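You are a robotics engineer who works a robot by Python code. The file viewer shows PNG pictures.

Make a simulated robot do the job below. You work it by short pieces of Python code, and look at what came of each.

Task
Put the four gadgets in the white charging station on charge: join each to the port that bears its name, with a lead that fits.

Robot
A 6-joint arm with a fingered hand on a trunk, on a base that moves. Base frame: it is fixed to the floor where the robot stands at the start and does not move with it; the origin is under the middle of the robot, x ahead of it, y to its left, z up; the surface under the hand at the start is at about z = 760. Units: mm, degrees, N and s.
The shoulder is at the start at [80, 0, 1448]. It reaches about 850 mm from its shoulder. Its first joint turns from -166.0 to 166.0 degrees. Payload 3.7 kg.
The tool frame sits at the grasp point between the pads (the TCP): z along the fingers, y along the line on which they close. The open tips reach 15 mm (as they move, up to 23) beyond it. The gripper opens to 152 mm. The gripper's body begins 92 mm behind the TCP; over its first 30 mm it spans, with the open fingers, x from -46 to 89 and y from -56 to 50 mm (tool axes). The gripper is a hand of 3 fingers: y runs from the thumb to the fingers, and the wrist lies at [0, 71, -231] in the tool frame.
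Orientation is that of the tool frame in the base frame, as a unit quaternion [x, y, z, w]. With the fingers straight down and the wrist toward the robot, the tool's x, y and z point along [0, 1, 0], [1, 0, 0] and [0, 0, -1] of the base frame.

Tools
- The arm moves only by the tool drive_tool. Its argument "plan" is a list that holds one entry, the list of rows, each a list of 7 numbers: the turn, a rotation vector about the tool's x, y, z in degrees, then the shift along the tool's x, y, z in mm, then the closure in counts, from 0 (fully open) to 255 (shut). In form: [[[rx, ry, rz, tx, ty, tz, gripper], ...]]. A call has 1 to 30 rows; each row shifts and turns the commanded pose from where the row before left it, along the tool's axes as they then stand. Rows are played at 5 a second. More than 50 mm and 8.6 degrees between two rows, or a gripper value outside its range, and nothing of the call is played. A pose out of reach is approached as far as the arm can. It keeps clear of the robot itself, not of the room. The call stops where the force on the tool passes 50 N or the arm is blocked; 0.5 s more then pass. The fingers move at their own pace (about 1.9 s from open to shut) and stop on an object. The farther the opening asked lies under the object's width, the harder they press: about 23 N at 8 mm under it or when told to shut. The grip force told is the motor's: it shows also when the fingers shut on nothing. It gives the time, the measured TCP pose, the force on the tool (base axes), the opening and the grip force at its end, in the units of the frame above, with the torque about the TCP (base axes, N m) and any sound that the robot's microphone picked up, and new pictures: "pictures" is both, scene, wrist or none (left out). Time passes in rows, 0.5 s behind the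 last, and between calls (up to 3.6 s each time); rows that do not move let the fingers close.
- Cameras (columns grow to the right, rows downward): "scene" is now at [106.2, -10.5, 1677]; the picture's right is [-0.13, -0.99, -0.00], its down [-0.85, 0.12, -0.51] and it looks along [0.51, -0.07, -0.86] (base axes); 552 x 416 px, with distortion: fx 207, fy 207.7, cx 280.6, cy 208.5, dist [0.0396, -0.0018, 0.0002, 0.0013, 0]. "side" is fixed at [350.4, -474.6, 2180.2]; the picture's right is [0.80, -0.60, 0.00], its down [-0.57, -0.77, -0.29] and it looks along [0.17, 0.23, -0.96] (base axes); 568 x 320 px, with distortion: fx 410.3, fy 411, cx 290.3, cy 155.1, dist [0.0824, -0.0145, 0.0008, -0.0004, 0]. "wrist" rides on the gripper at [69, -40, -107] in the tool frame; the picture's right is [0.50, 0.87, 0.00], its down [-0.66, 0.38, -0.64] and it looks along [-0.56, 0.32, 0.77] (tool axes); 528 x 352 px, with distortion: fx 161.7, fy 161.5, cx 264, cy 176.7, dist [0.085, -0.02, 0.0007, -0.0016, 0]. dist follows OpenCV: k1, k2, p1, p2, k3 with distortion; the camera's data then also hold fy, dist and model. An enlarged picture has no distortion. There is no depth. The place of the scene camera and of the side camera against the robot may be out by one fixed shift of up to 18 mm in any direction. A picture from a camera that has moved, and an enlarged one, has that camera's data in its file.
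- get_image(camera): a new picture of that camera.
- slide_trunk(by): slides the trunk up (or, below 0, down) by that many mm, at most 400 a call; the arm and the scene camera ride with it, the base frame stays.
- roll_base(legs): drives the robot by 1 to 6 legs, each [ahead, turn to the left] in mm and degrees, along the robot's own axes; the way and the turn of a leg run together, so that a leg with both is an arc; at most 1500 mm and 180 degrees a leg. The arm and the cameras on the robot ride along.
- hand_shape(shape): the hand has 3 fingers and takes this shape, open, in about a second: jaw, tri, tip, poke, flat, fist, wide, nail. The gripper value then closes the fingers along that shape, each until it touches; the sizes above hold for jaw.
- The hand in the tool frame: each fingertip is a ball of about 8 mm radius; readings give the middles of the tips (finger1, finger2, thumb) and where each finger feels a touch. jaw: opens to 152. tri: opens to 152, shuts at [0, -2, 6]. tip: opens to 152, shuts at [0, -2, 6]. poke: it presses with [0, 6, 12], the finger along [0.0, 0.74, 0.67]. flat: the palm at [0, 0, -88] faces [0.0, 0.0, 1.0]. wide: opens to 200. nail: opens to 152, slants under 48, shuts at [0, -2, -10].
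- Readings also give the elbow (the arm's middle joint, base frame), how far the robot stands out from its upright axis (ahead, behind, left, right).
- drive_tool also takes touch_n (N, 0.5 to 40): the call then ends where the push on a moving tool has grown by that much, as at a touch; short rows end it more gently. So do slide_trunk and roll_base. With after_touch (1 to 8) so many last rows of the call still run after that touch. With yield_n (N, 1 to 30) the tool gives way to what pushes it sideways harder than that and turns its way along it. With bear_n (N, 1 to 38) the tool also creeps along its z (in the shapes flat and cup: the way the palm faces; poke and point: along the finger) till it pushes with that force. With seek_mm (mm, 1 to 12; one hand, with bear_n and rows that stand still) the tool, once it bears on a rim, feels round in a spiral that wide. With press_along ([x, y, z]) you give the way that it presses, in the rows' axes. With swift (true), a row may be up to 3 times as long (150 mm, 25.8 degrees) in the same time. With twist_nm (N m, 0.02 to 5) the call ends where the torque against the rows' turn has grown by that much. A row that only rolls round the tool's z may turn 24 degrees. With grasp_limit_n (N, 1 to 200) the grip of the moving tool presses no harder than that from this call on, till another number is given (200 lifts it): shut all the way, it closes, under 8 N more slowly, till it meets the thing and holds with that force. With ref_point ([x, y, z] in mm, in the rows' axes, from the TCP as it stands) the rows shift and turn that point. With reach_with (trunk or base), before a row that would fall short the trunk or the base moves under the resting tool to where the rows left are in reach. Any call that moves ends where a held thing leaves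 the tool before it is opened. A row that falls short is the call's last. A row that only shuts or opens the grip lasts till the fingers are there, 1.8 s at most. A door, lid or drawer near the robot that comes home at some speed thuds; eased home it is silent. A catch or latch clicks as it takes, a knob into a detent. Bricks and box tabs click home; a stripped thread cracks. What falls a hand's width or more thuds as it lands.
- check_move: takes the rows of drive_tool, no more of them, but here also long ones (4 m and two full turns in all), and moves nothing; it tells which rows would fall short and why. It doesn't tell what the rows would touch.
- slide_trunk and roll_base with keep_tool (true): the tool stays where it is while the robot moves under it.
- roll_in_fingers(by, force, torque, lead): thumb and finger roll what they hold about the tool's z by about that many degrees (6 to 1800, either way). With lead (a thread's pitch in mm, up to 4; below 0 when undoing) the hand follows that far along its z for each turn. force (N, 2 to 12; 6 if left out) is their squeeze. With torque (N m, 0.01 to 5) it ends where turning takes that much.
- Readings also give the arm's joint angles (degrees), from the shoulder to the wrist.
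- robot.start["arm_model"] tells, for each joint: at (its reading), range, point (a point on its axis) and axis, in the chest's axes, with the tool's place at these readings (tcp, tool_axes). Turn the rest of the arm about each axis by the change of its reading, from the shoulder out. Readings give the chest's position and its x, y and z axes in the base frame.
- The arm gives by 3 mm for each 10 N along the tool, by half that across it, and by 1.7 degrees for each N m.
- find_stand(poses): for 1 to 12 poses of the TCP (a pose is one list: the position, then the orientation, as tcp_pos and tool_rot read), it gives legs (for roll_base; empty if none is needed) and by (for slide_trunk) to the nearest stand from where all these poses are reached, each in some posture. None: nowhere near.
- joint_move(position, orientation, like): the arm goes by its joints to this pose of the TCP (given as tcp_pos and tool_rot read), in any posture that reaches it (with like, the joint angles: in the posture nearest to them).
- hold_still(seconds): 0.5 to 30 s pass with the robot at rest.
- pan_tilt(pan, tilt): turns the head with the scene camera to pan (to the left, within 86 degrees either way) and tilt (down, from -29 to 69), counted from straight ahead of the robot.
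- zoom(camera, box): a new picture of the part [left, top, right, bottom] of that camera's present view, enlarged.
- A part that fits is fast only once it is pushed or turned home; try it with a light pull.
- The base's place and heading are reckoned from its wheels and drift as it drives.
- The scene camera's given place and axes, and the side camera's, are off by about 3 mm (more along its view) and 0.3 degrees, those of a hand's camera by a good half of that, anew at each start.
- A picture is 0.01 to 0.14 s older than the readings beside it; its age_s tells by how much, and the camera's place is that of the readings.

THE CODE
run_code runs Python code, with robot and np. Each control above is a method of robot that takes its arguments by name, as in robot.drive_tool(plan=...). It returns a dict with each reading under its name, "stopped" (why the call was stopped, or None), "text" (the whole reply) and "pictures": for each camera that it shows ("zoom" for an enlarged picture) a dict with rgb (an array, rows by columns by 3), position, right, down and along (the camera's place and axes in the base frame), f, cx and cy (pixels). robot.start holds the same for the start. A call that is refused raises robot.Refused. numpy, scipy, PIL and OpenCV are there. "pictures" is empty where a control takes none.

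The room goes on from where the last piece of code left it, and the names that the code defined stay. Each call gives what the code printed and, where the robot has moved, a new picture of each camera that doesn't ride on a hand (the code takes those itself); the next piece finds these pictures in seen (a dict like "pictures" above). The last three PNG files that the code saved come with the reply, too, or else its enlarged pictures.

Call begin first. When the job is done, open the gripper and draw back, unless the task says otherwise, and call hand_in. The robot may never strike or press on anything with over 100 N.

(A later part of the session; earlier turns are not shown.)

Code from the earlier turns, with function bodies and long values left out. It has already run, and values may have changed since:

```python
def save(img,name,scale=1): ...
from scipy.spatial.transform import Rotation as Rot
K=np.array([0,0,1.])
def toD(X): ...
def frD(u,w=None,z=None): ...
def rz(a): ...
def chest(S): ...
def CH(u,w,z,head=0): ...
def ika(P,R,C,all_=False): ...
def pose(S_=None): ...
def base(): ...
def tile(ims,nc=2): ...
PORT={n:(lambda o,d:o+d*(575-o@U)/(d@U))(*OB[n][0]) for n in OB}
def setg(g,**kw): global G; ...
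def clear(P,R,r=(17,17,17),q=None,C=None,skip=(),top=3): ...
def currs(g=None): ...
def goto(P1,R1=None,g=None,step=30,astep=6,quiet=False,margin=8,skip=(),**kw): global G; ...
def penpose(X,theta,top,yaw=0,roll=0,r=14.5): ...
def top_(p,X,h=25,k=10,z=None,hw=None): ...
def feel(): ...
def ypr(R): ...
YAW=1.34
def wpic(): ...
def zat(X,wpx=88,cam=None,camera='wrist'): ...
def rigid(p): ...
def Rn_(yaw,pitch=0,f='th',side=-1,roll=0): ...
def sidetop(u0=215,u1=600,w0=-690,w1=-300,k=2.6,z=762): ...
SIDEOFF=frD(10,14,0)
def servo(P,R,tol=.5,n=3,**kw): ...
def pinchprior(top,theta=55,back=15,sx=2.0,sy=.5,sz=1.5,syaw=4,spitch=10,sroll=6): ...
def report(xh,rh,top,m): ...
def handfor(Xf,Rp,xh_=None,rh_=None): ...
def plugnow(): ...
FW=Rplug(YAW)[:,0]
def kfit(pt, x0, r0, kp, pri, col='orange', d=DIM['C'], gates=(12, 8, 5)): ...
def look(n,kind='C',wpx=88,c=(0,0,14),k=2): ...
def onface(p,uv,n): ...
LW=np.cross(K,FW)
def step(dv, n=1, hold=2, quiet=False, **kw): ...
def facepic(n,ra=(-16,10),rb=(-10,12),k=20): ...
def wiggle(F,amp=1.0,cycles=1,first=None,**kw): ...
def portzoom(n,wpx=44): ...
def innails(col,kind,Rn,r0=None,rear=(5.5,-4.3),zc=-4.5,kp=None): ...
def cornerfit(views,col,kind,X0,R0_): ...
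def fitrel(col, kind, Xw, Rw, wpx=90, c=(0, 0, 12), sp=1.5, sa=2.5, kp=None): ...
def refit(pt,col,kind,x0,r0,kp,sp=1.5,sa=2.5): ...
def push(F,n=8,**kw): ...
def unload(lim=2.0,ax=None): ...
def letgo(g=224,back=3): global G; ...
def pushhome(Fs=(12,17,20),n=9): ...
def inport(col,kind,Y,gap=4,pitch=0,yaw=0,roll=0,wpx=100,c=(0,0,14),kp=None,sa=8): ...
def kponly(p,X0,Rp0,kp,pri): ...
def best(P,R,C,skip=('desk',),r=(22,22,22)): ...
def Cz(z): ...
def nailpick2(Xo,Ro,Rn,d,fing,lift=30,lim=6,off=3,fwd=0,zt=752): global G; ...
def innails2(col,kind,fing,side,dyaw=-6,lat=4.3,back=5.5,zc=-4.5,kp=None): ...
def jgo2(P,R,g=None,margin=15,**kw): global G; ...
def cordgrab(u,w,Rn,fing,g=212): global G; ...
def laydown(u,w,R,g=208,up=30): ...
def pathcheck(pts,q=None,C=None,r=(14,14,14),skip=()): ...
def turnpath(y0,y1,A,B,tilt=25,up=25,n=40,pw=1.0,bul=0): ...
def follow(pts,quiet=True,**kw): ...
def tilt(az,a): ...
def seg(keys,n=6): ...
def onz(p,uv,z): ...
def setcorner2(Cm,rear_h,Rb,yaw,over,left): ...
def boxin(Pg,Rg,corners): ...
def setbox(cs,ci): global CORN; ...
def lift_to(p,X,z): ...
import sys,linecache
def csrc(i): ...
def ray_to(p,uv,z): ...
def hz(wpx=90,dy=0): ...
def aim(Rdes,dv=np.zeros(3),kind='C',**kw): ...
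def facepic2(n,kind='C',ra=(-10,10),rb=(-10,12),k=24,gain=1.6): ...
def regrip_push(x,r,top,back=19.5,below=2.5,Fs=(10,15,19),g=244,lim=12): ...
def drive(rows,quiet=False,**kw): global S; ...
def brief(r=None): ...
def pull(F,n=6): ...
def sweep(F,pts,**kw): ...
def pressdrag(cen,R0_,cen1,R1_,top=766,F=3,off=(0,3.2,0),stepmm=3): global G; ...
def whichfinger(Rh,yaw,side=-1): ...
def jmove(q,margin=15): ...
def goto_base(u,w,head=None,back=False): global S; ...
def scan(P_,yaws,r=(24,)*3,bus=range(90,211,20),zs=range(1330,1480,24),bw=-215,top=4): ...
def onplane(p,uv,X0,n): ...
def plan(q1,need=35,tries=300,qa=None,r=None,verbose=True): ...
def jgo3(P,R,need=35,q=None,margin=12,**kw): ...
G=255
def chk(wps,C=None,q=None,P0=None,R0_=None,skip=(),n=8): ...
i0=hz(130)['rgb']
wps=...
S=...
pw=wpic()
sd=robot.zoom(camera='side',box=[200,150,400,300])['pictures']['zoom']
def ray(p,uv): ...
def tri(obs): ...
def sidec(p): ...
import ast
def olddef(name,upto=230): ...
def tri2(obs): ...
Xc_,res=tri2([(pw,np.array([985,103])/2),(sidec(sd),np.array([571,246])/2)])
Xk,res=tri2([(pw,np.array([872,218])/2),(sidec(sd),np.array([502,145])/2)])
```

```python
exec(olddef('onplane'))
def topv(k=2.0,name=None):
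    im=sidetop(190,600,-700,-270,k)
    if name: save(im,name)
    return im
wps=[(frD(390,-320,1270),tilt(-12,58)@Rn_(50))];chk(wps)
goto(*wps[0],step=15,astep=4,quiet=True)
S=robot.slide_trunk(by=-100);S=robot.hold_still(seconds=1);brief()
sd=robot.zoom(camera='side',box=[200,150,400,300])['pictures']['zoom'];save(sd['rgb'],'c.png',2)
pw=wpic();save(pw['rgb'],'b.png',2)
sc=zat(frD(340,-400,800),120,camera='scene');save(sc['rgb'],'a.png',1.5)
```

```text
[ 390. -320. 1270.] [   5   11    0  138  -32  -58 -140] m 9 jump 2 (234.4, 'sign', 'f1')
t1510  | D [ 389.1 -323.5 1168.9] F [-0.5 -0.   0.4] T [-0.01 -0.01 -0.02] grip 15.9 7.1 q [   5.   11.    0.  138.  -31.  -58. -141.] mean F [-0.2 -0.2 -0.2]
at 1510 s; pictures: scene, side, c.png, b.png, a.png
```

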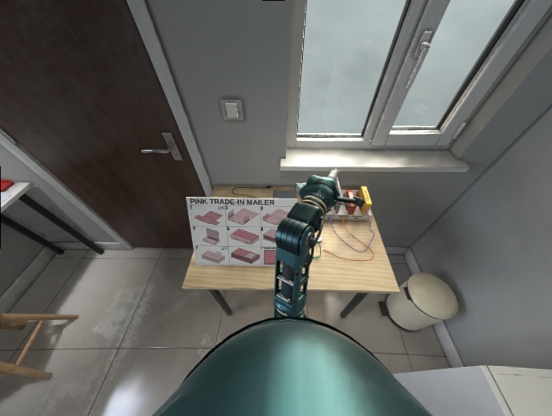

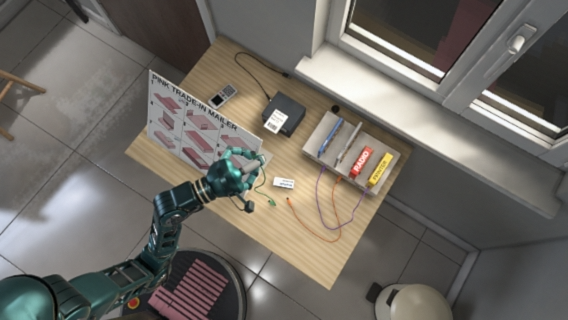

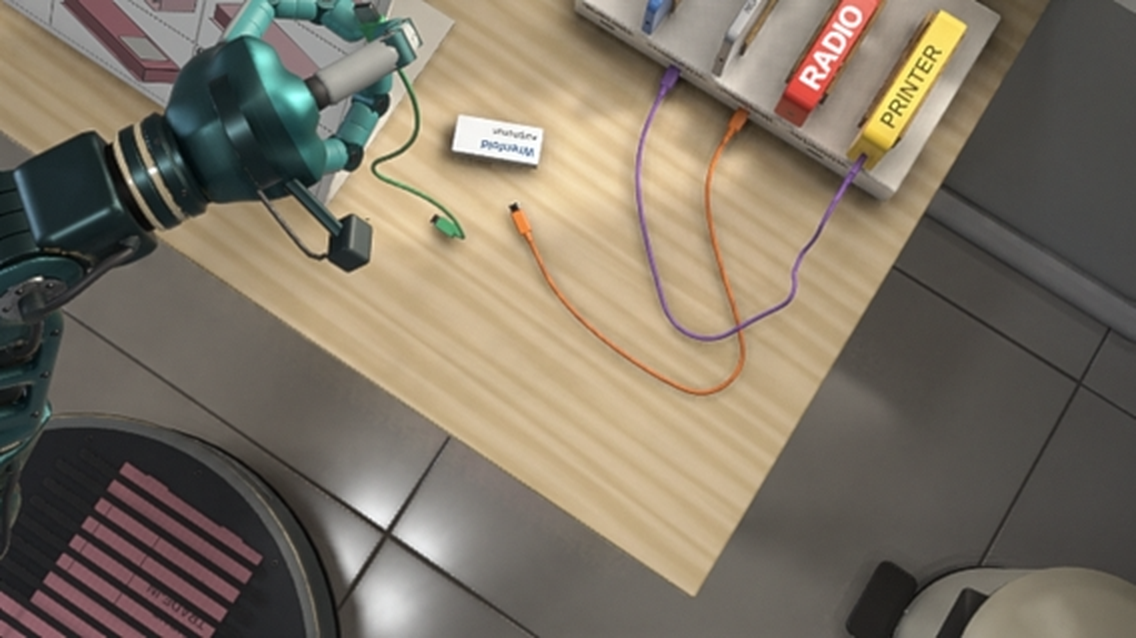

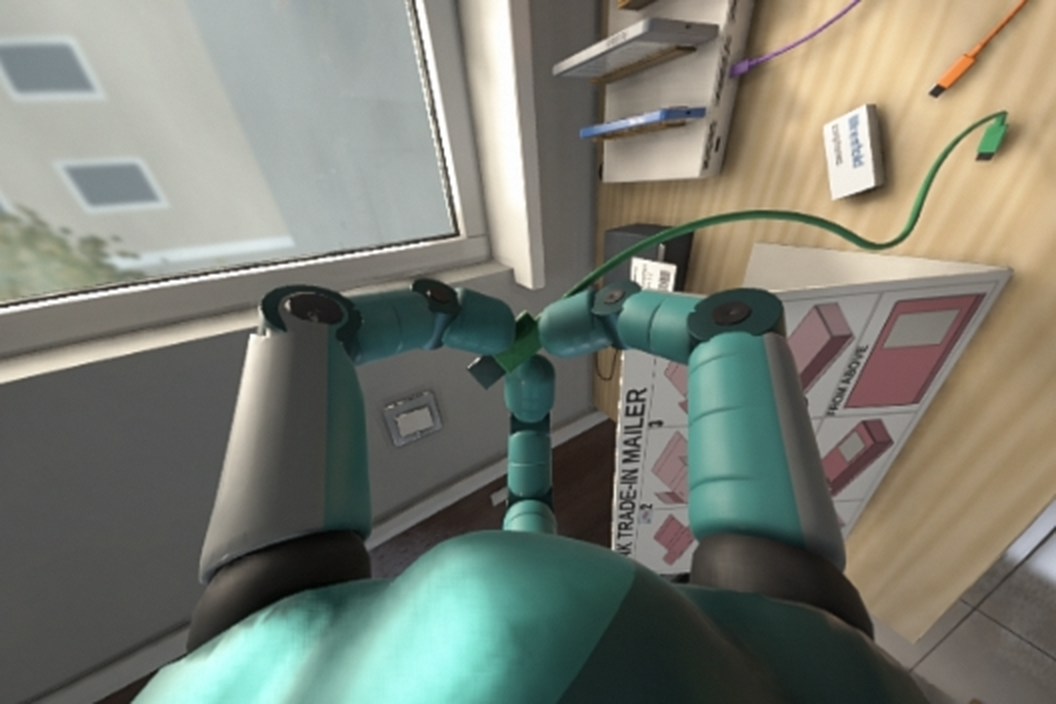

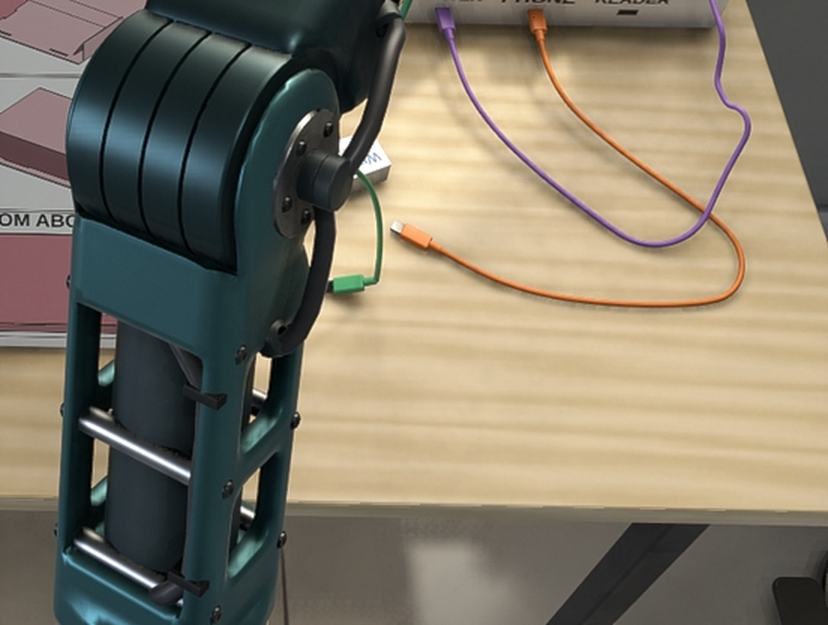

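```python
wps=[(frD(340,-440,1130),tilt(-26,56)@Rn_(45)),(frD(315,-540,1030),tilt(-36,45)@Rn_(38))];q_=chk(wps)
for P_,R_ in wps: goto(P_,R_,step=14,astep=4,quiet=True)
brief();im1=topv()
save(im1,'a.png');save(wpic()['rgb'],'b.png',2)
```

```text
[ 340. -440. 1130.] [  23    4    0  137  -23  -49 -150] m 9 jump 2 (147.5, 'sign', 'f2')
[ 315. -540. 1030.] [  37    5    0  120  -17  -42 -155] m 12 jump 3 (176.1, 'sign', 'f2')
t1516  | D [ 312.5 -539.9 1029.3] F [ 0.2 -0.5  0.6] T [ 0.02  0.   -0.01] grip 15.9 7.0 q [  37.    5.    0.  120.  -18.  -43. -154.]
at 1516 s; pictures: scene, side, a.png, b.png
```

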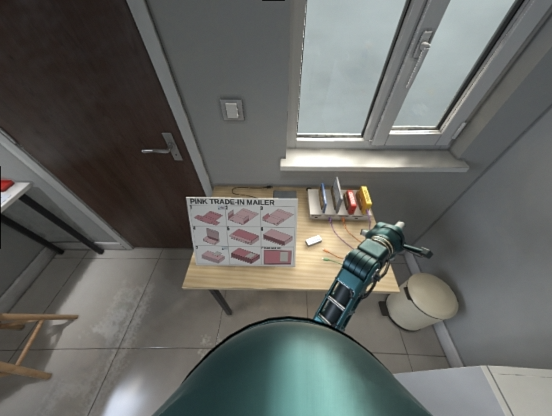

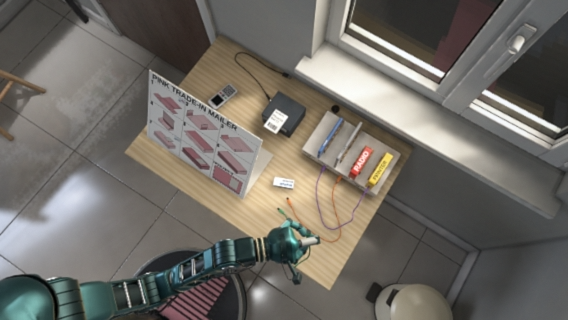

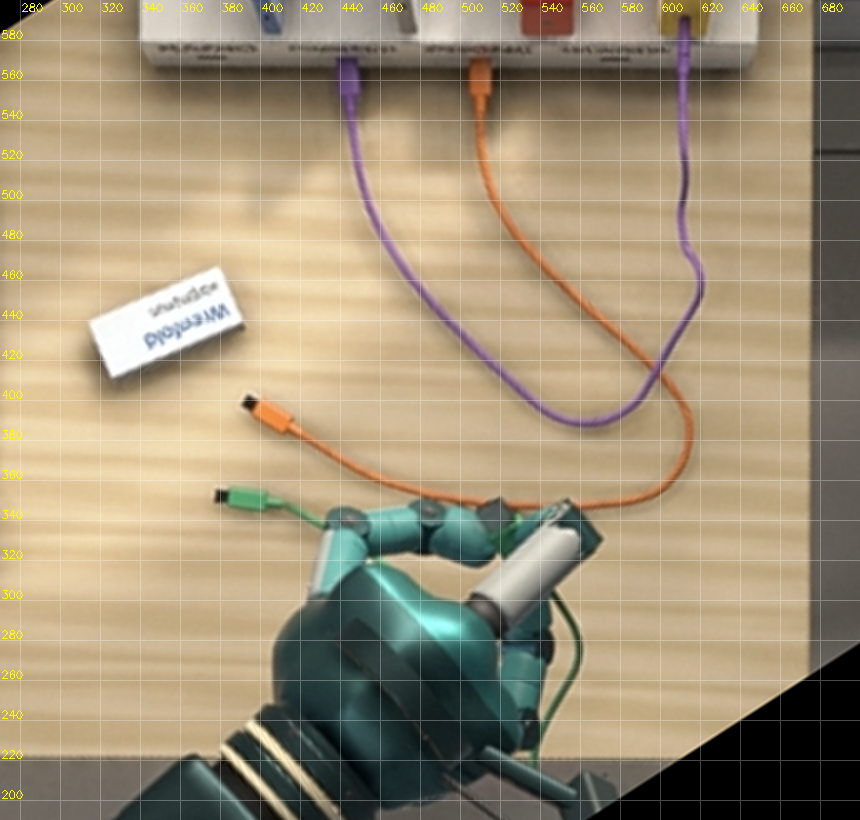

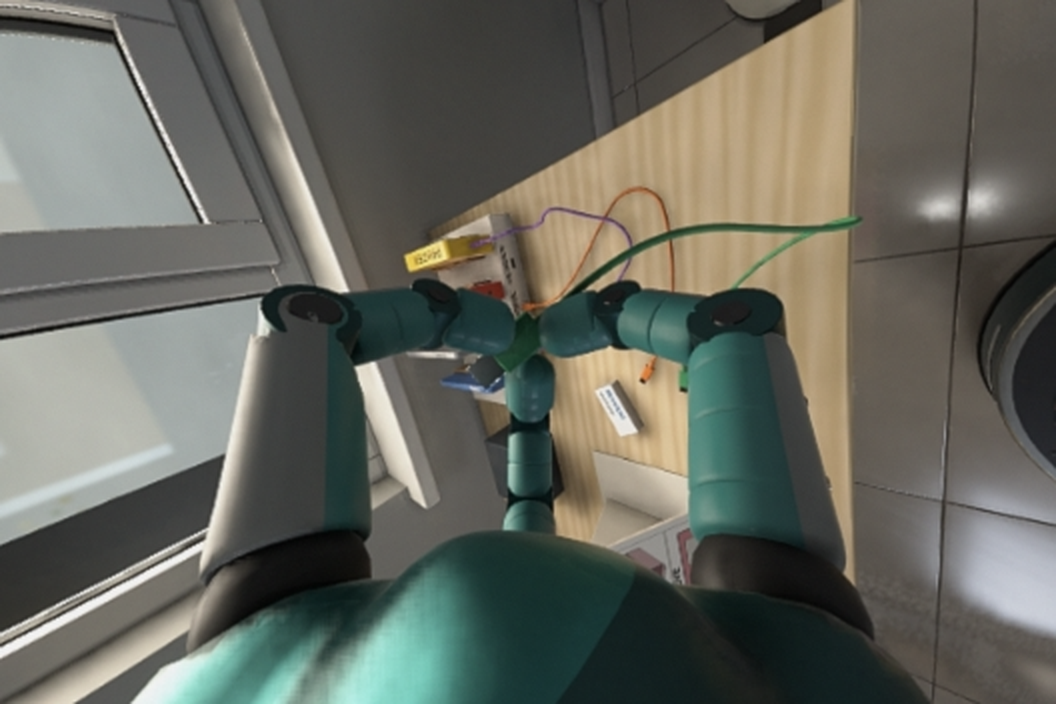

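```python
wps=[(frD(320,-500,950),tilt(-33,30)@Rn_(48))];q_=chk(wps)
for P_,R_ in wps: goto(P_,R_,step=12,astep=3,quiet=True)
S=robot.slide_trunk(by=-50)
im1=topv(1.6);w1=wpic()['rgb']
wps=[(frD(310,-420,840),tilt(-25,14)@Rn_(58))];q_=chk(wps)
for P_,R_ in wps: goto(P_,R_,step=12,astep=3,quiet=True)
brief();save(tile([im1,topv(1.6)]),'a.png');save(tile([w1,wpic()['rgb']]),'b.png',1.3)
```

```text
[ 320. -500.  950.] [  34    6    0  112   -9  -48 -166] m 6 jump 2 (160.2, 'sign', 'f2')
[ 310. -420.  840.] [  26    5    0  108   -6  -60 -171] m 1 jump 2 (77.3, 'sign', 'f2')
t1522  | D [ 308.7 -420.3  839.5] F [ 0.  -0.2  0. ] T [-0.    0.02 -0.01] grip 15.2 7.1 q [  26.    5.    0.  108.   -6.  -59. -172.]
at 1522 s; pictures: scene, side, a.png, b.png
```

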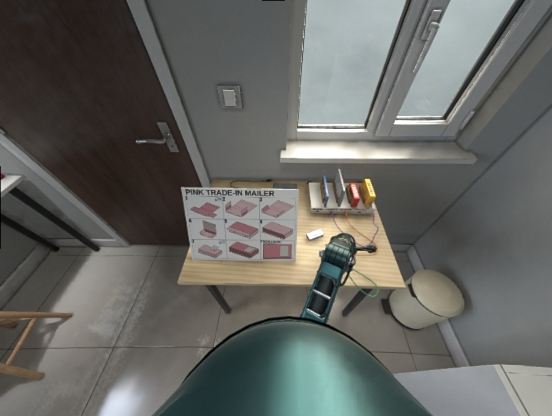

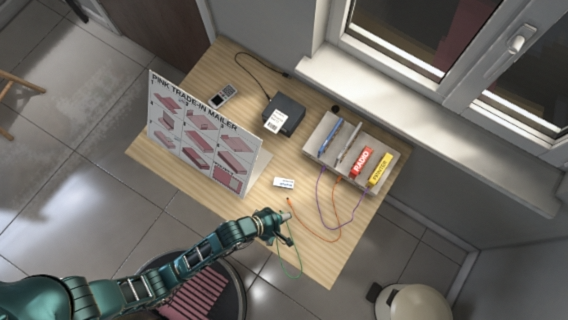

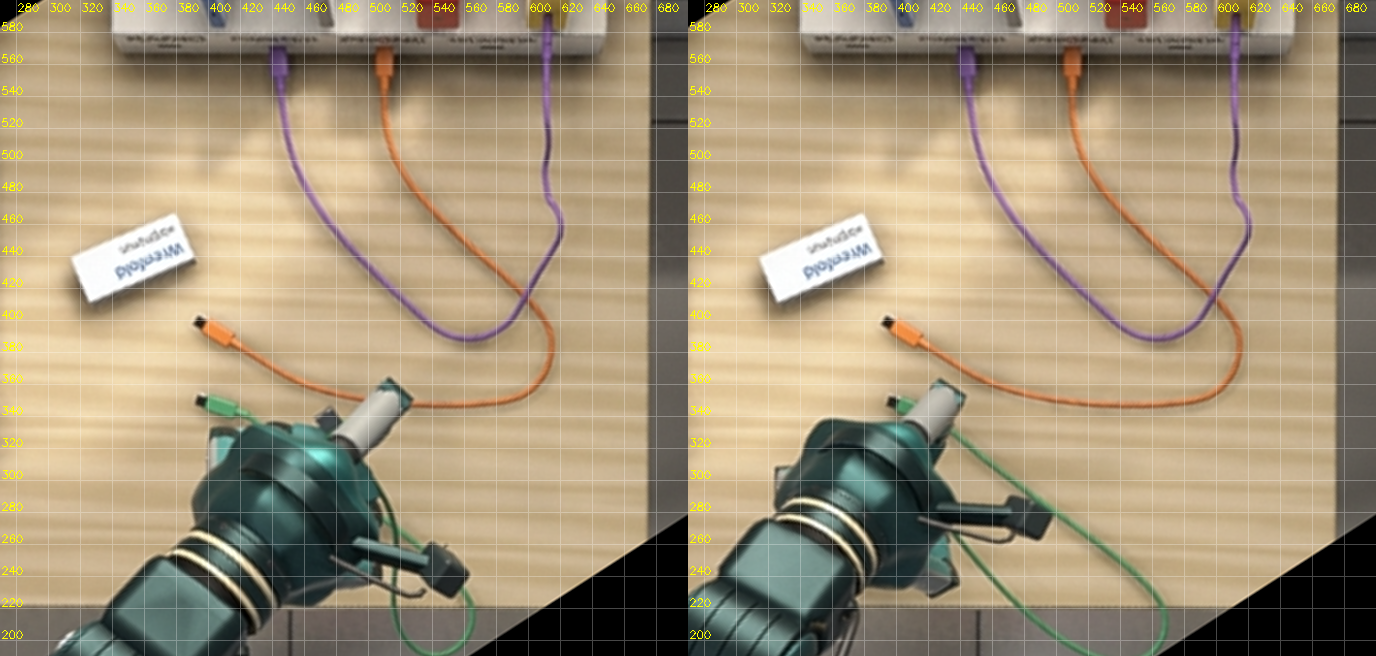

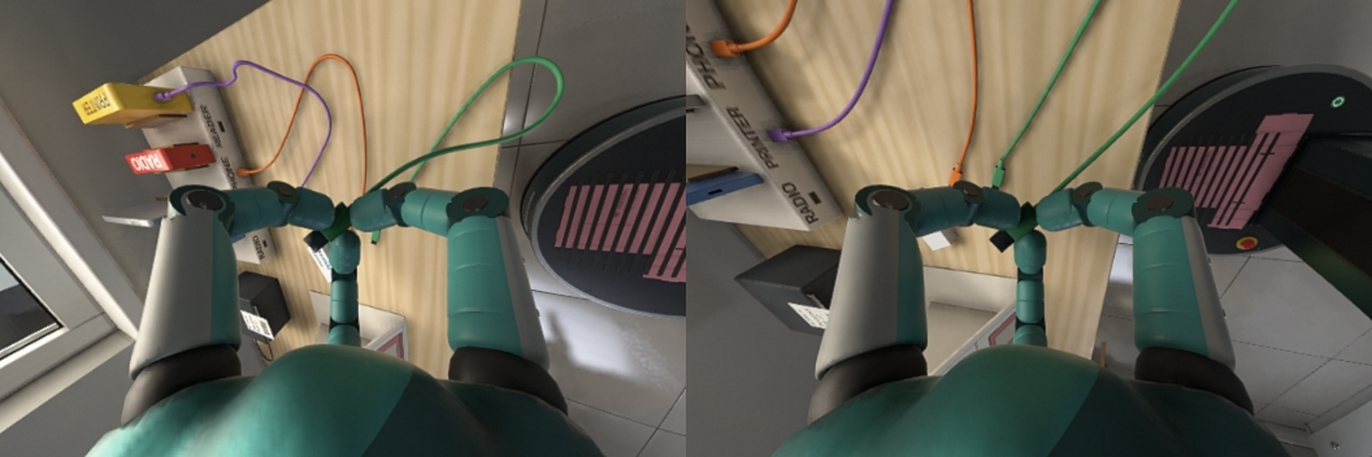

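```python
wps=[(frD(295,-360,800),Rn_(60)),(frD(295,-360,757),Rn_(60))];q_=chk(wps,skip=('desk',))
goto(*wps[0],step=10,astep=3,quiet=True)
goto(frD(295,-360,780),Rn_(60),step=5,margin=0,skip=('desk',),quiet=True)
step(-24*K,16,0,touch_n=1.5);feel()
im0=hz(130)['rgb']
setg(196,grasp_limit_n=200);drive([[0,0,0,0,0,0,G]]*4,True)
im1=hz(130)['rgb']
step(8*K,3,0,True);step(70*K,4,1,True)
save(tile([im0,im1]),'b.png');save(wpic()['rgb'],'c.png',2);topv(2,'a.png')
```

```text
[ 295. -360.  800.] [  19    8    0  101   -9  -70 -166] m 1 jump 1 (36.3, 'sign', 'f2')
[ 295. -360.  757.] [  19    7    0   93  -10  -61 -165] m 6 jump 1 (17.6, 'sign', 'f2')
t1529 STOP: stopped in row 13: the force on the tool changed by as much as was ask | D [ 296.  -361.   763.9] F [0.6 0.5 0.7] T [0.01 0.04 0.01] grip 15.4 7.6 q [  18.    7.    0.   94.  -10.  -62. -165.] 
tips [[11.9, 7.8, -11.4], [-12.4, 7.3, -10.4], [0.6, -16.0, -11.7]] touch [[6.4, 3.7, -6.1], [-10.7, 0.5, -6.2], [-3.1, -12.4, -3.6]]
  tipsD [[283.3, -367.3, 775.4], [296.0, -346.6, 774.2], [309.6, -369.5, 775.6]]  touchD [[289.6, -364.7, 770.0], [301.0, -351.5, 770.0], [308.3, -364.5, 767.5]]
at 1533 s; pictures: scene, side, b.png, c.png, a.png
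```

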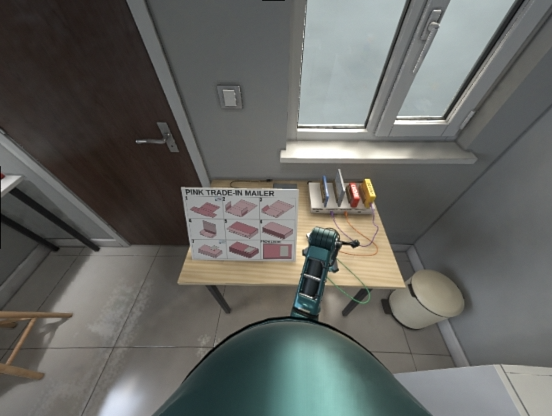

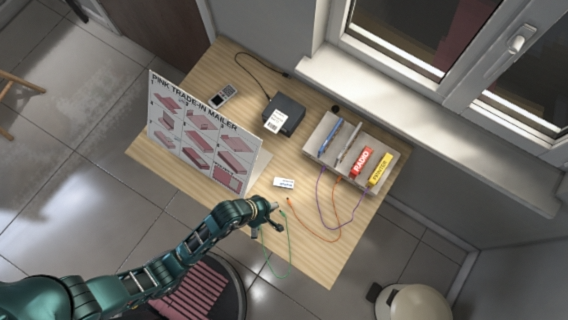

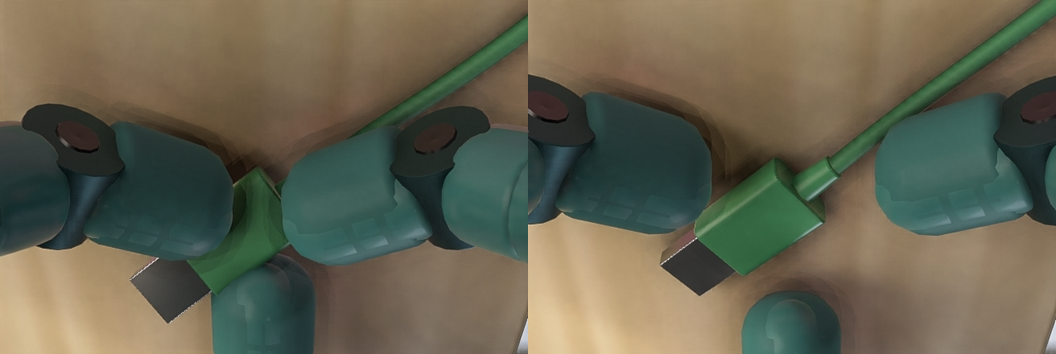

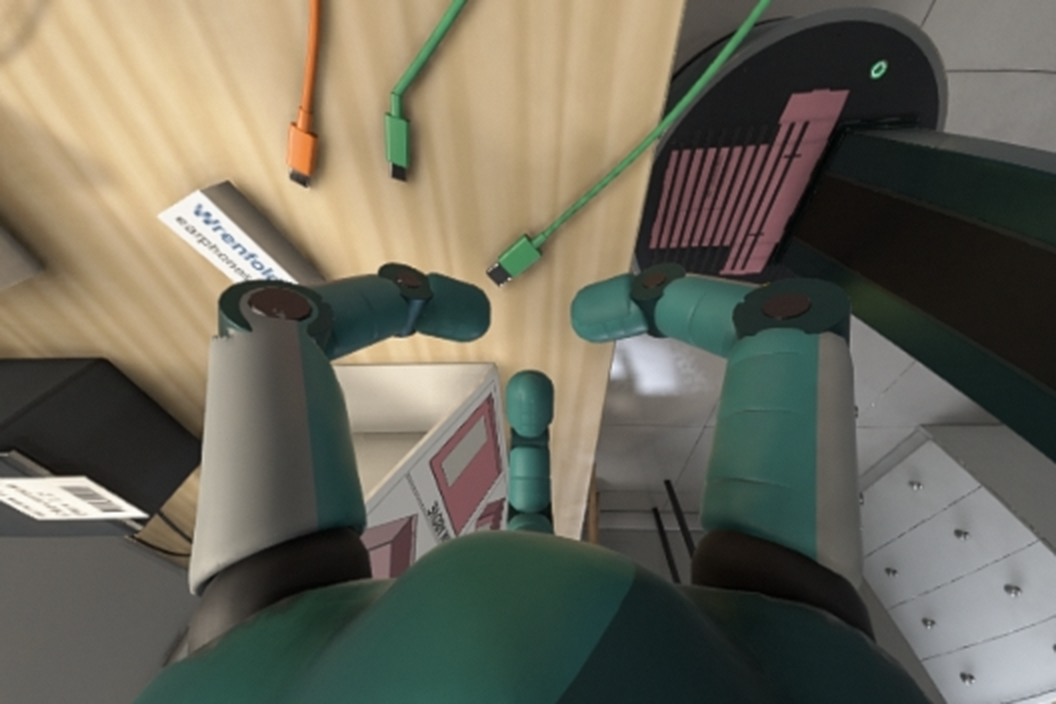

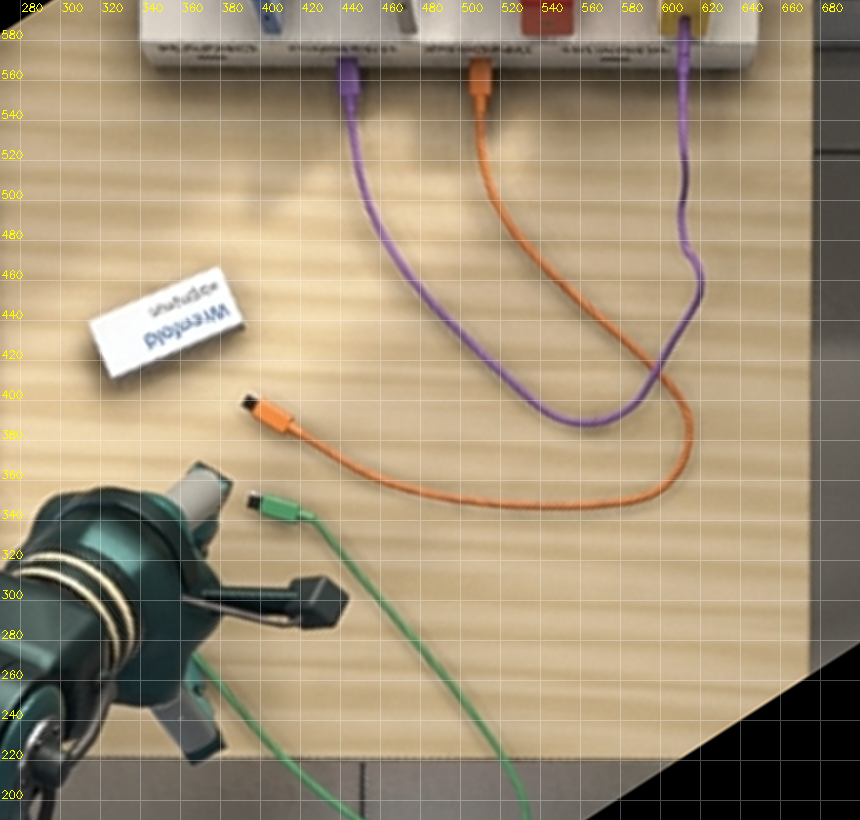

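```python
base()
for bu in (-170,-110,-50):
  for z in (1250,1311,1380):
    C=CH(bu,-232,z,2.3);o=[]
    for P_,yaw in ((frD(346,-410,757),201),(frD(346,-410,800),201),(frD(441,-384,780),186),(frD(441,-384,850),186)):
        o.append([(round(m_),int(q[5]),clear(P_,Rn_(yaw),(22,)*3,q,C,('desk','ear'))[0]) for q,m_ in ika(P_,Rn_(yaw),C) if abs(q[0])<100 and q[5]<0][:1])
    print(bu,z,o)
```

```text
base D [-169. -234.] head D 2.3 chest [-171. -231. 1312.] out [534.0, 268.0, 304.0, 304.0]
-170 1250 [[], [], [], []]
-170 1311 [[], [(2, -113, (36.8, 'sign', 'cam'))], [], []]
-170 1380 [[], [], [], []]
-110 1250 [[], [], [(3, -111, (48.9, 'p1', 'f1'))], []]
-110 1311 [[], [], [], [(2, -113, (45.1, 'sign', 'th'))]]
-110 1380 [[], [(5, -109, (36.8, 'sign', 'cam'))], [], []]
-50 1250 [[], [], [], []]
-50 1311 [[], [], [(3, -111, (48.9, 'p1', 'f1'))], []]
-50 1380 [[(6, -109, (42.9, 'sign', 'cam'))], [], [(22, -92, (48.9, 'p1', 'f1'))], [(3, -112, (45.1, 'sign', 'th'))]]
at 1533 s; pictures: none, as the robot has not moved
```

```python
SHAPE='tip'
def sol(P_,R_,C,skip=(),r=(13,)*3):
    ss=[(q,m_) for q,m_ in ika(P_,R_,C) if abs(q[0])<100 and q[5]<0]
    if not ss: return 'none'
    q,m_=ss[0];c=clear(P_,R_,r,q,C,skip)[0];return 'm%d q5 %d q6 %d q7 %d c%d%s'%(m_,q[4],q[5],q[6],c[0],c[1][:4])
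for bu in (-30,20):
  for bw in (-280,-320,-360):
    for z in (1240,):
        C=CH(bu,bw,z,0)
        print(bu,bw,z)
        print('   corner',[sol(*penpose(frD(437,-391,782),60,'th',y_),C,('desk','ear')) for y_ in (40,50)])
        print('   gRE',sol(*penpose(PORT['gREADER']-17*FW,61,'th',YAW,-90),C,('reader',)),'| gPH',sol(*penpose(PORT['gPHONE']-17*FW,61,'th',YAW,-90),C,('phone',)))
        print('   sRE',[sol(*penpose(PORT['sREADER']-22*FW,55,t,YAW),C,('station','desk','p2')) for t in ('th','f1')])
        print('   sRA',[sol(*penpose(PORT['sRADIO']-22*FW,55,t,YAW),C,('station','desk')) for t in ('th','f1')])
SHAPE=None
```

```text
-30 -280 1240
   corner ['m22 q5 99 q6 -92 q7 84 c86sign', 'm12 q5 98 q6 -102 q7 83 c85p1']
   gRE m59 q5 91 q6 -40 q7 -2 c10phon | gPH m58 q5 98 q6 -28 q7 -10 c12ear
   sRE ['m61 q5 102 q6 -50 q7 76 c14prin', 'm17 q5 44 q6 -97 q7 -2 c14prin']
   sRA ['m54 q5 102 q6 -22 q7 78 c18phon', 'm21 q5 44 q6 -93 q7 23 c18phon']
-30 -320 1240
   corner ['m26 q5 100 q6 -88 q7 85 c86sign', 'm17 q5 99 q6 -97 q7 85 c85p1']
   gRE m56 q5 91 q6 -33 q7 -2 c10phon | gPH m57 q5 102 q6 -20 q7 -13 c12ear
   sRE ['m63 q5 100 q6 -46 q7 79 c14prin', 'm15 q5 45 q6 -99 q7 3 c14prin']
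   sRA ['m52 q5 108 q6 -15 q7 72 c18phon', 'm24 q5 42 q6 -90 q7 27 c18phon']
-30 -360 1240
   corner ['m32 q5 100 q6 -82 q7 84 c86sign', 'm22 q5 99 q6 -92 q7 85 c85p1']
   gRE m53 q5 92 q6 -25 q7 -2 c10phon | gPH m51 q5 112 q6 -12 q7 -22 c12ear
   sRE ['m63 q5 100 q6 -41 q7 81 c14prin', 'm16 q5 45 q6 -98 q7 9 c14prin']
   sRA ['m36 q5 127 q6 -7 q7 52 c18phon', 'm28 q5 40 q6 -86 q7 32 c18phon']
20 -280 1240
   corner ['m15 q5 99 q6 -99 q7 87 c86sign', 'm6 q5 98 q6 -108 q7 86 c85p1']
   gRE m51 q5 91 q6 -45 q7 -1 c10phon | gPH m50 q5 98 q6 -32 q7 -9 c12ear
   sRE ['m59 q5 98 q6 -55 q7 81 c14prin', 'm9 q5 45 q6 -105 q7 -1 c14prin']
   sRA ['m46 q5 100 q6 -27 q7 80 c18phon', 'm17 q5 45 q6 -97 q7 22 c18phon']
20 -320 1240
   corner ['m19 q5 99 q6 -95 q7 87 c86sign', 'm10 q5 99 q6 -104 q7 87 c85p1']
   gRE m48 q5 91 q6 -37 q7 -2 c10phon | gPH m49 q5 103 q6 -22 q7 -14 c12ear
   sRE ['m63 q5 97 q6 -51 q7 83 c14prin', 'm9 q5 46 q6 -105 q7 3 c14prin']
   sRA ['m44 q5 106 q6 -18 q7 73 c18phon', 'm21 q5 43 q6 -93 q7 26 c18phon']
20 -360 1240
   corner ['m24 q5 100 q6 -90 q7 86 c86sign', 'm15 q5 99 q6 -99 q7 87 c85p1']
   gRE m46 q5 92 q6 -28 q7 -3 c10phon | gPH m48 q5 115 q6 -12 q7 -26 c12ear
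   sRE ['m59 q5 97 q6 -46 q7 84 c14prin', 'm10 q5 46 q6 -104 q7 8 c14prin']
   sRA ['m36 q5 127 q6 -9 q7 53 c18phon', 'm25 q5 41 q6 -89 q7 32 c18phon']
at 1533 s; pictures: none, as the robot has not moved
```

```python
goto(frD(300,-440,900),Rn_(45),step=25,quiet=True)
S=robot.hand_shape(shape='tip');G=0;setg(155,grasp_limit_n=200)
S=robot.slide_trunk(by=60)
S=robot.roll_base(legs=[[0,-19]],keep_tool=True);brief();base()
goto(frD(330,-500,960),Rn_(30),step=25,quiet=True)
S=robot.roll_base(legs=[[140,0]]);brief();base()
print(clear(*pose(),currs(),np.array(S['joint angles'])))
for yaw in (114.5,99):
    R_=Rn_(yaw);print([[(q.round().astype(int).tolist(),round(m_),clear(frD(428,-358,z),R_,(39,)*3,q,chest(S),('desk','ear'))[0]) for q,m_ in ika(frD(428,-358,z),R_,chest(S)) if abs(q[0])<100 and q[5]<0] for z in (781,830)])
```

```text
t1542  | D [ 302.5 -435.1  959.3] F [-0.3 -0.3  0.1] T [ 0.01 -0.   -0.02] grip 59.3 0.1 q [   5.   18.    0.  109.  -15.  -90. -162.] 
base D [-172. -229.] head D -16.2 chest [-171. -231. 1372.] out [584.0, 268.0, 304.0, 304.0]
t1545  | D [ 463.9 -539.2  960.6] F [ 0.6 -0.7 -0.6] T [-0.   -0.01  0.01] grip 59.3 0.1 q [   9.   27.    0.   94.  -21.  -87. -151.] 
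base D [ -37. -270.] head D -15.8 chest [ -35. -273. 1372.] out [619.0, 268.0, 304.0, 304.0]
[(88.7, 'reader', 'f2'), (109.9, 'printer', 'th'), (115.3, 'radio', 'th')]
[[([0, 6, 0, 86, 28, -63, 133], 39, (31.5, 'sign', 'f2'))], [([0, 6, 0, 97, 26, -72, 138], 34, (21.3, 'sign', 'f2'))]]
[[([-3, 5, 0, 88, 17, -56, 153], 19, (31.0, 'sign', 'palm'))], [([-3, 5, 0, 99, 15, -66, 156], 16, (13.3, 'sign', 'f2'))]]
at 1545 s; pictures: scene, side
```

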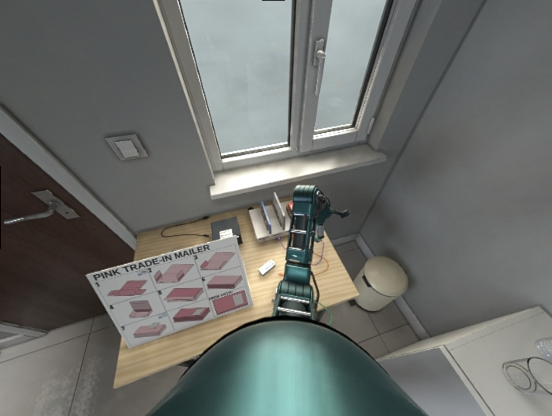

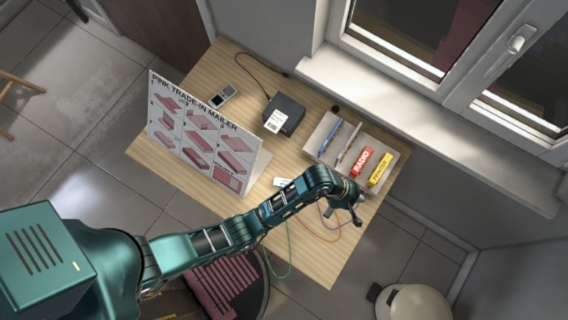

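```python
jgo3(frD(425,-420,870),Rn_(118),q=[5,6,0,100,26,-75,135])
goto(frD(428,-375,825),Rn_(114.5),step=15)
pz=rigid(zat(frD(436,-354,779),200));save(top_(pz,frD(425,-370,779),65,7),'a.png')
pw=rigid(wpic());save(pw['rgb'],'b.png',2)
```

```text
plan (56.4, 'desk', 'th') [[3, 27, 0, 104, -3, -97, -87], [34, 15, 0, 88, 29, -95, 100]] need 35 tries 2
t1561  | D [ 425.5 -419.9  869.9] F [ 0.1  0.5 -1.1] T [ 0.02 -0.01  0.01] grip 59.3 0.1 q [ 10.  12.   0.  98.  32. -85. 130.] 
t1563  | D [ 429.7 -375.4  824.7] F [-0.3 -0.5 -0.3] T [ 0.03  0.01 -0.02] grip 59.3 0.2 q [  2.   8.   0.  94.  27. -72. 135.]
at 1563 s; pictures: scene, side, a.png, b.png
```

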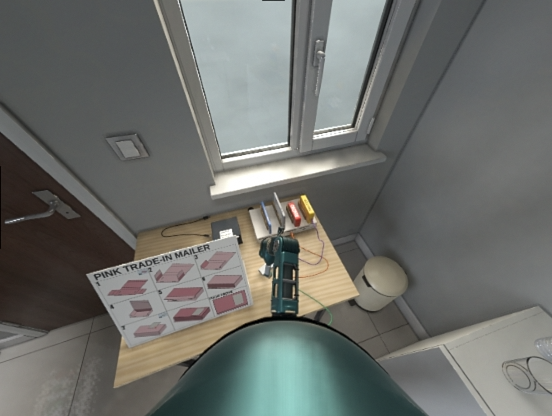

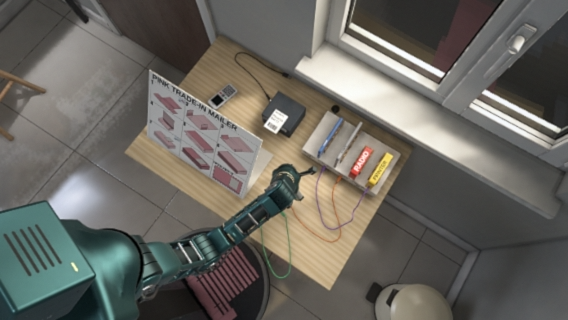

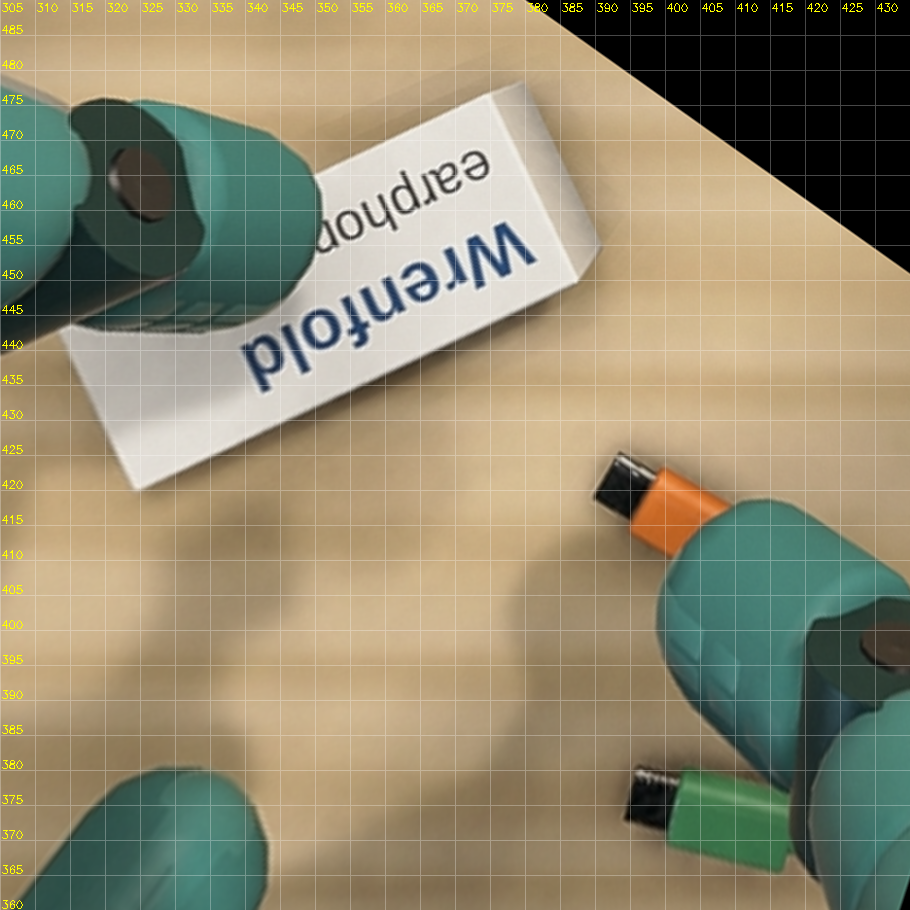

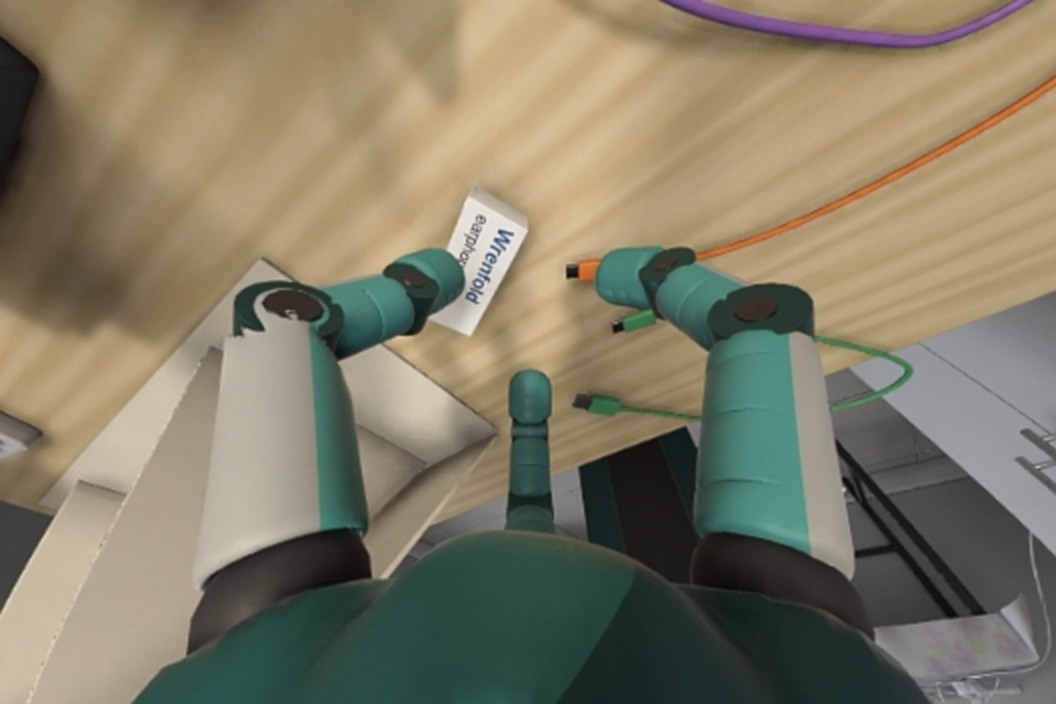

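```python
_robot=robot if not hasattr(robot,'_r') else robot._r
CORR=[np.eye(3),np.zeros(3)]
def fixpic(p):
    Rc_,tc=CORR;p=dict(p);p['position']=Rc_@np.array(p['position'],float)+tc
    for k in ('right','down','along'): p[k]=Rc_@np.array(p[k],float)
    return p
def fixres(r,cam=None):
    Rc_,tc=CORR;r=dict(r);r['_raw']=None
    for k in ('tcp_pos','chest position','elbow'):
        if k in r: r[k]=(Rc_@np.array(r[k],float)+tc).tolist()
    if 'tool_rot' in r: r['tool_rot']=(Rot.from_matrix(Rc_)*Rot.from_quat(r['tool_rot'])).as_quat().tolist()
    if 'chest axes' in r: r['chest axes']=[(Rc_@np.array(a,float)).tolist() for a in r['chest axes']]
    if 'robot x, y, heading' in r:
        x,y,h=r['robot x, y, heading'];X=Rc_@np.array([x,y,0.])+tc;r['robot x, y, heading']=[X[0],X[1],h+float(np.degrees(np.arctan2(Rc_[1,0],Rc_[0,0])))]
    r.pop('_raw')
    if r.get('pictures'): r['pictures']={k:(p if (k=='side' or (k=='zoom' and cam=='side')) else fixpic(p)) for k,p in r['pictures'].items()}
    return r
class Prox:
    def __init__(s,r): s._r=r
    def __getattr__(s,n):
        a=getattr(s._r,n)
        if not callable(a) or n=='Refused': return a
        def f(**kw):
            r=a(**kw);return fixres(r,kw.get('camera')) if isinstance(r,dict) else r
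        return f
def addcorr(seen_,true_):
    # 2D rigid fit (D frame points) of what is read now onto the map
    global S
    A=np.array([frD(p[0],p[1],0) for p in seen_]);B=np.array([frD(p[0],p[1],0) for p in true_]);a,b=A.mean(0),B.mean(0)
    th=np.arctan2(np.cross(A-a,B-b)[:,2].sum(),((A-a)*(B-b)).sum()) if len(A)>1 else 0.
    Rz=rz(np.degrees(th));t=b-Rz@a;print('rot %.2f'%np.degrees(th),'shift',toD(b-a).round(1),'res',np.linalg.norm(A@Rz.T+t-B,axis=1).round(1))
    old=list(CORR);CORR[0],CORR[1]=Rz,t;S=fixres(S);CORR[0],CORR[1]=Rz@old[0],Rz@old[1]+t
robot=Prox(_robot)
addcorr([[449.7,-387.3],[420,-324.3],[476.5,-375]],[[436.7,-391.3],[408,-328.3],[463.8,-379.3]])
S=robot.hold_still(seconds=.5);brief();base()
```

```text
rot -0.64 shift [-12.6  -4.1   0. ] res [0.2 0.3 0.1]
t1563  | D [ 417.3 -379.3  824.8] F [-1.4 -0.  -0.4] T [-0.   -0.06 -0.01] grip 59.3 0.0 q [  3.   8.   0.  94.  28. -72. 135.] mean F [-0.3 -0.2 -0.2]
base D [ -49. -269.] head D -16.4 chest [ -51. -270. 1372.] out [582.0, 268.0, 304.0, 304.0]
at 1563 s; pictures: scene, side
```

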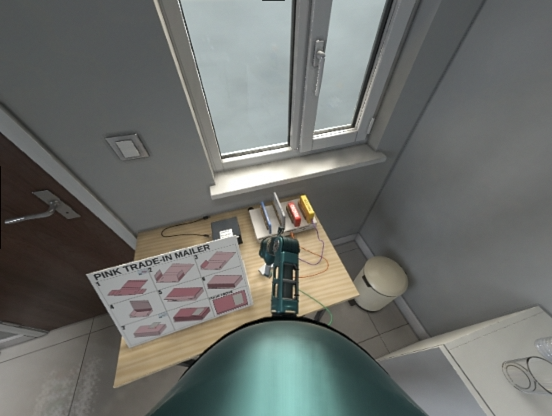

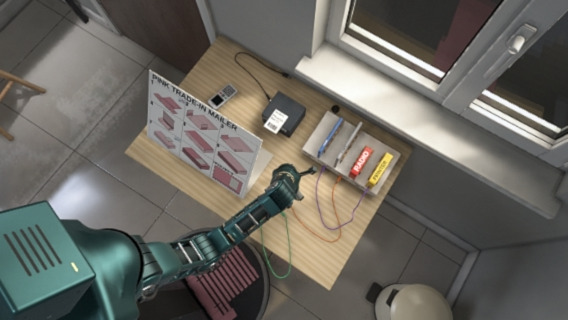

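```python
BOXN=np.array([[436.7,-391.3],[408,-328.3],[435,-316.3],[463.8,-379.3]])
bc=BOXN.mean(0);Rb=Rn_(114.5);Pb=frD(bc[0],bc[1],0)+8.3*Rb[:,1]
Pb[2]=800;goto(Pb,Rb,step=10,margin=3,quiet=True)
Pb[2]=781;goto(Pb,Rb,step=3,margin=-99,touch_n=2.5)
G=215;drive([[0,0,0,0,0,0,G]]*8,grasp_limit_n=5);feel()
Pbox_grab,Rbox_grab=pose();bh=boxin(Pbox_grab,Rbox_grab,BOXN)
step(6*K,2,0,True)
Rb=Rn_(99);Pb=frD(437,-393,779)-Rb@bh[0]
goto(Pb+[0,0,6],Rb,step=4,astep=3,skip=('ear','desk'),margin=3,quiet=True)
goto(Pb+[0,0,-4],Rb,step=1,skip=('ear','desk'),margin=0,touch_n=2)
setg(172,grasp_limit_n=200);drive([[0,0,0,0,0,0,G]]*3,True)
step(14*K,3,0,True);step(30*K-25*LW,4,1)
pz=rigid(zat(frD(440,-365,775),200))
save(top_(pz,frD(435,-370,779),65,7),'a.png')
```

```text
t1566  | D [ 429.3 -356.8  781.6] F [ 0.4 -0.3  0.6] T [-0.03 -0.03  0.  ] grip 59.3 0.0 q [ -0.   7.   0.  85.  28. -63. 133.] 
t1569  | D [ 429.2 -356.7  781.6] F [ 0.2 -0.2  0.5] T [-0.01  0.   -0.04] grip 38.1 5.0 q [ -0.   7.   0.  85.  28. -63. 133.] mean F [-0.1 -0.2  0.1]
tips [[22.0, 12.4, 6.3], [-21.8, 13.7, 6.3], [0.6, -28.3, 6.2]] touch [[21.9, 8.4, 7.6], [-22.3, 8.1, 8.7], [0.0, -21.8, 6.1]]
  tipsD [[427.2, -381.8, 775.3], [407.6, -342.7, 775.4], [455.1, -345.3, 775.3]]  touchD [[430.8, -380.1, 774.0], [412.5, -339.9, 772.9], [449.0, -347.5, 775.4]]
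t1574 STOP: stopped in row 10: the force on the tool changed by as much as was ask | D [ 437.9 -358.8  780.5] F [0.5 0.5 0.4] T [-0.04 -0.01 -0.01] grip 38.5 4.5 q [ -3.   7.   0.  85.  17. -56. 153.] 
t1578  | D [ 439.3 -381.7  824.6] F [-0.1  0.3  0. ] T [ 0.01 -0.01 -0.03] grip 48.4 0.0 q [  1.   8.   0.  94.  18. -66. 152.]
at 1578 s; pictures: scene, side, a.png
```

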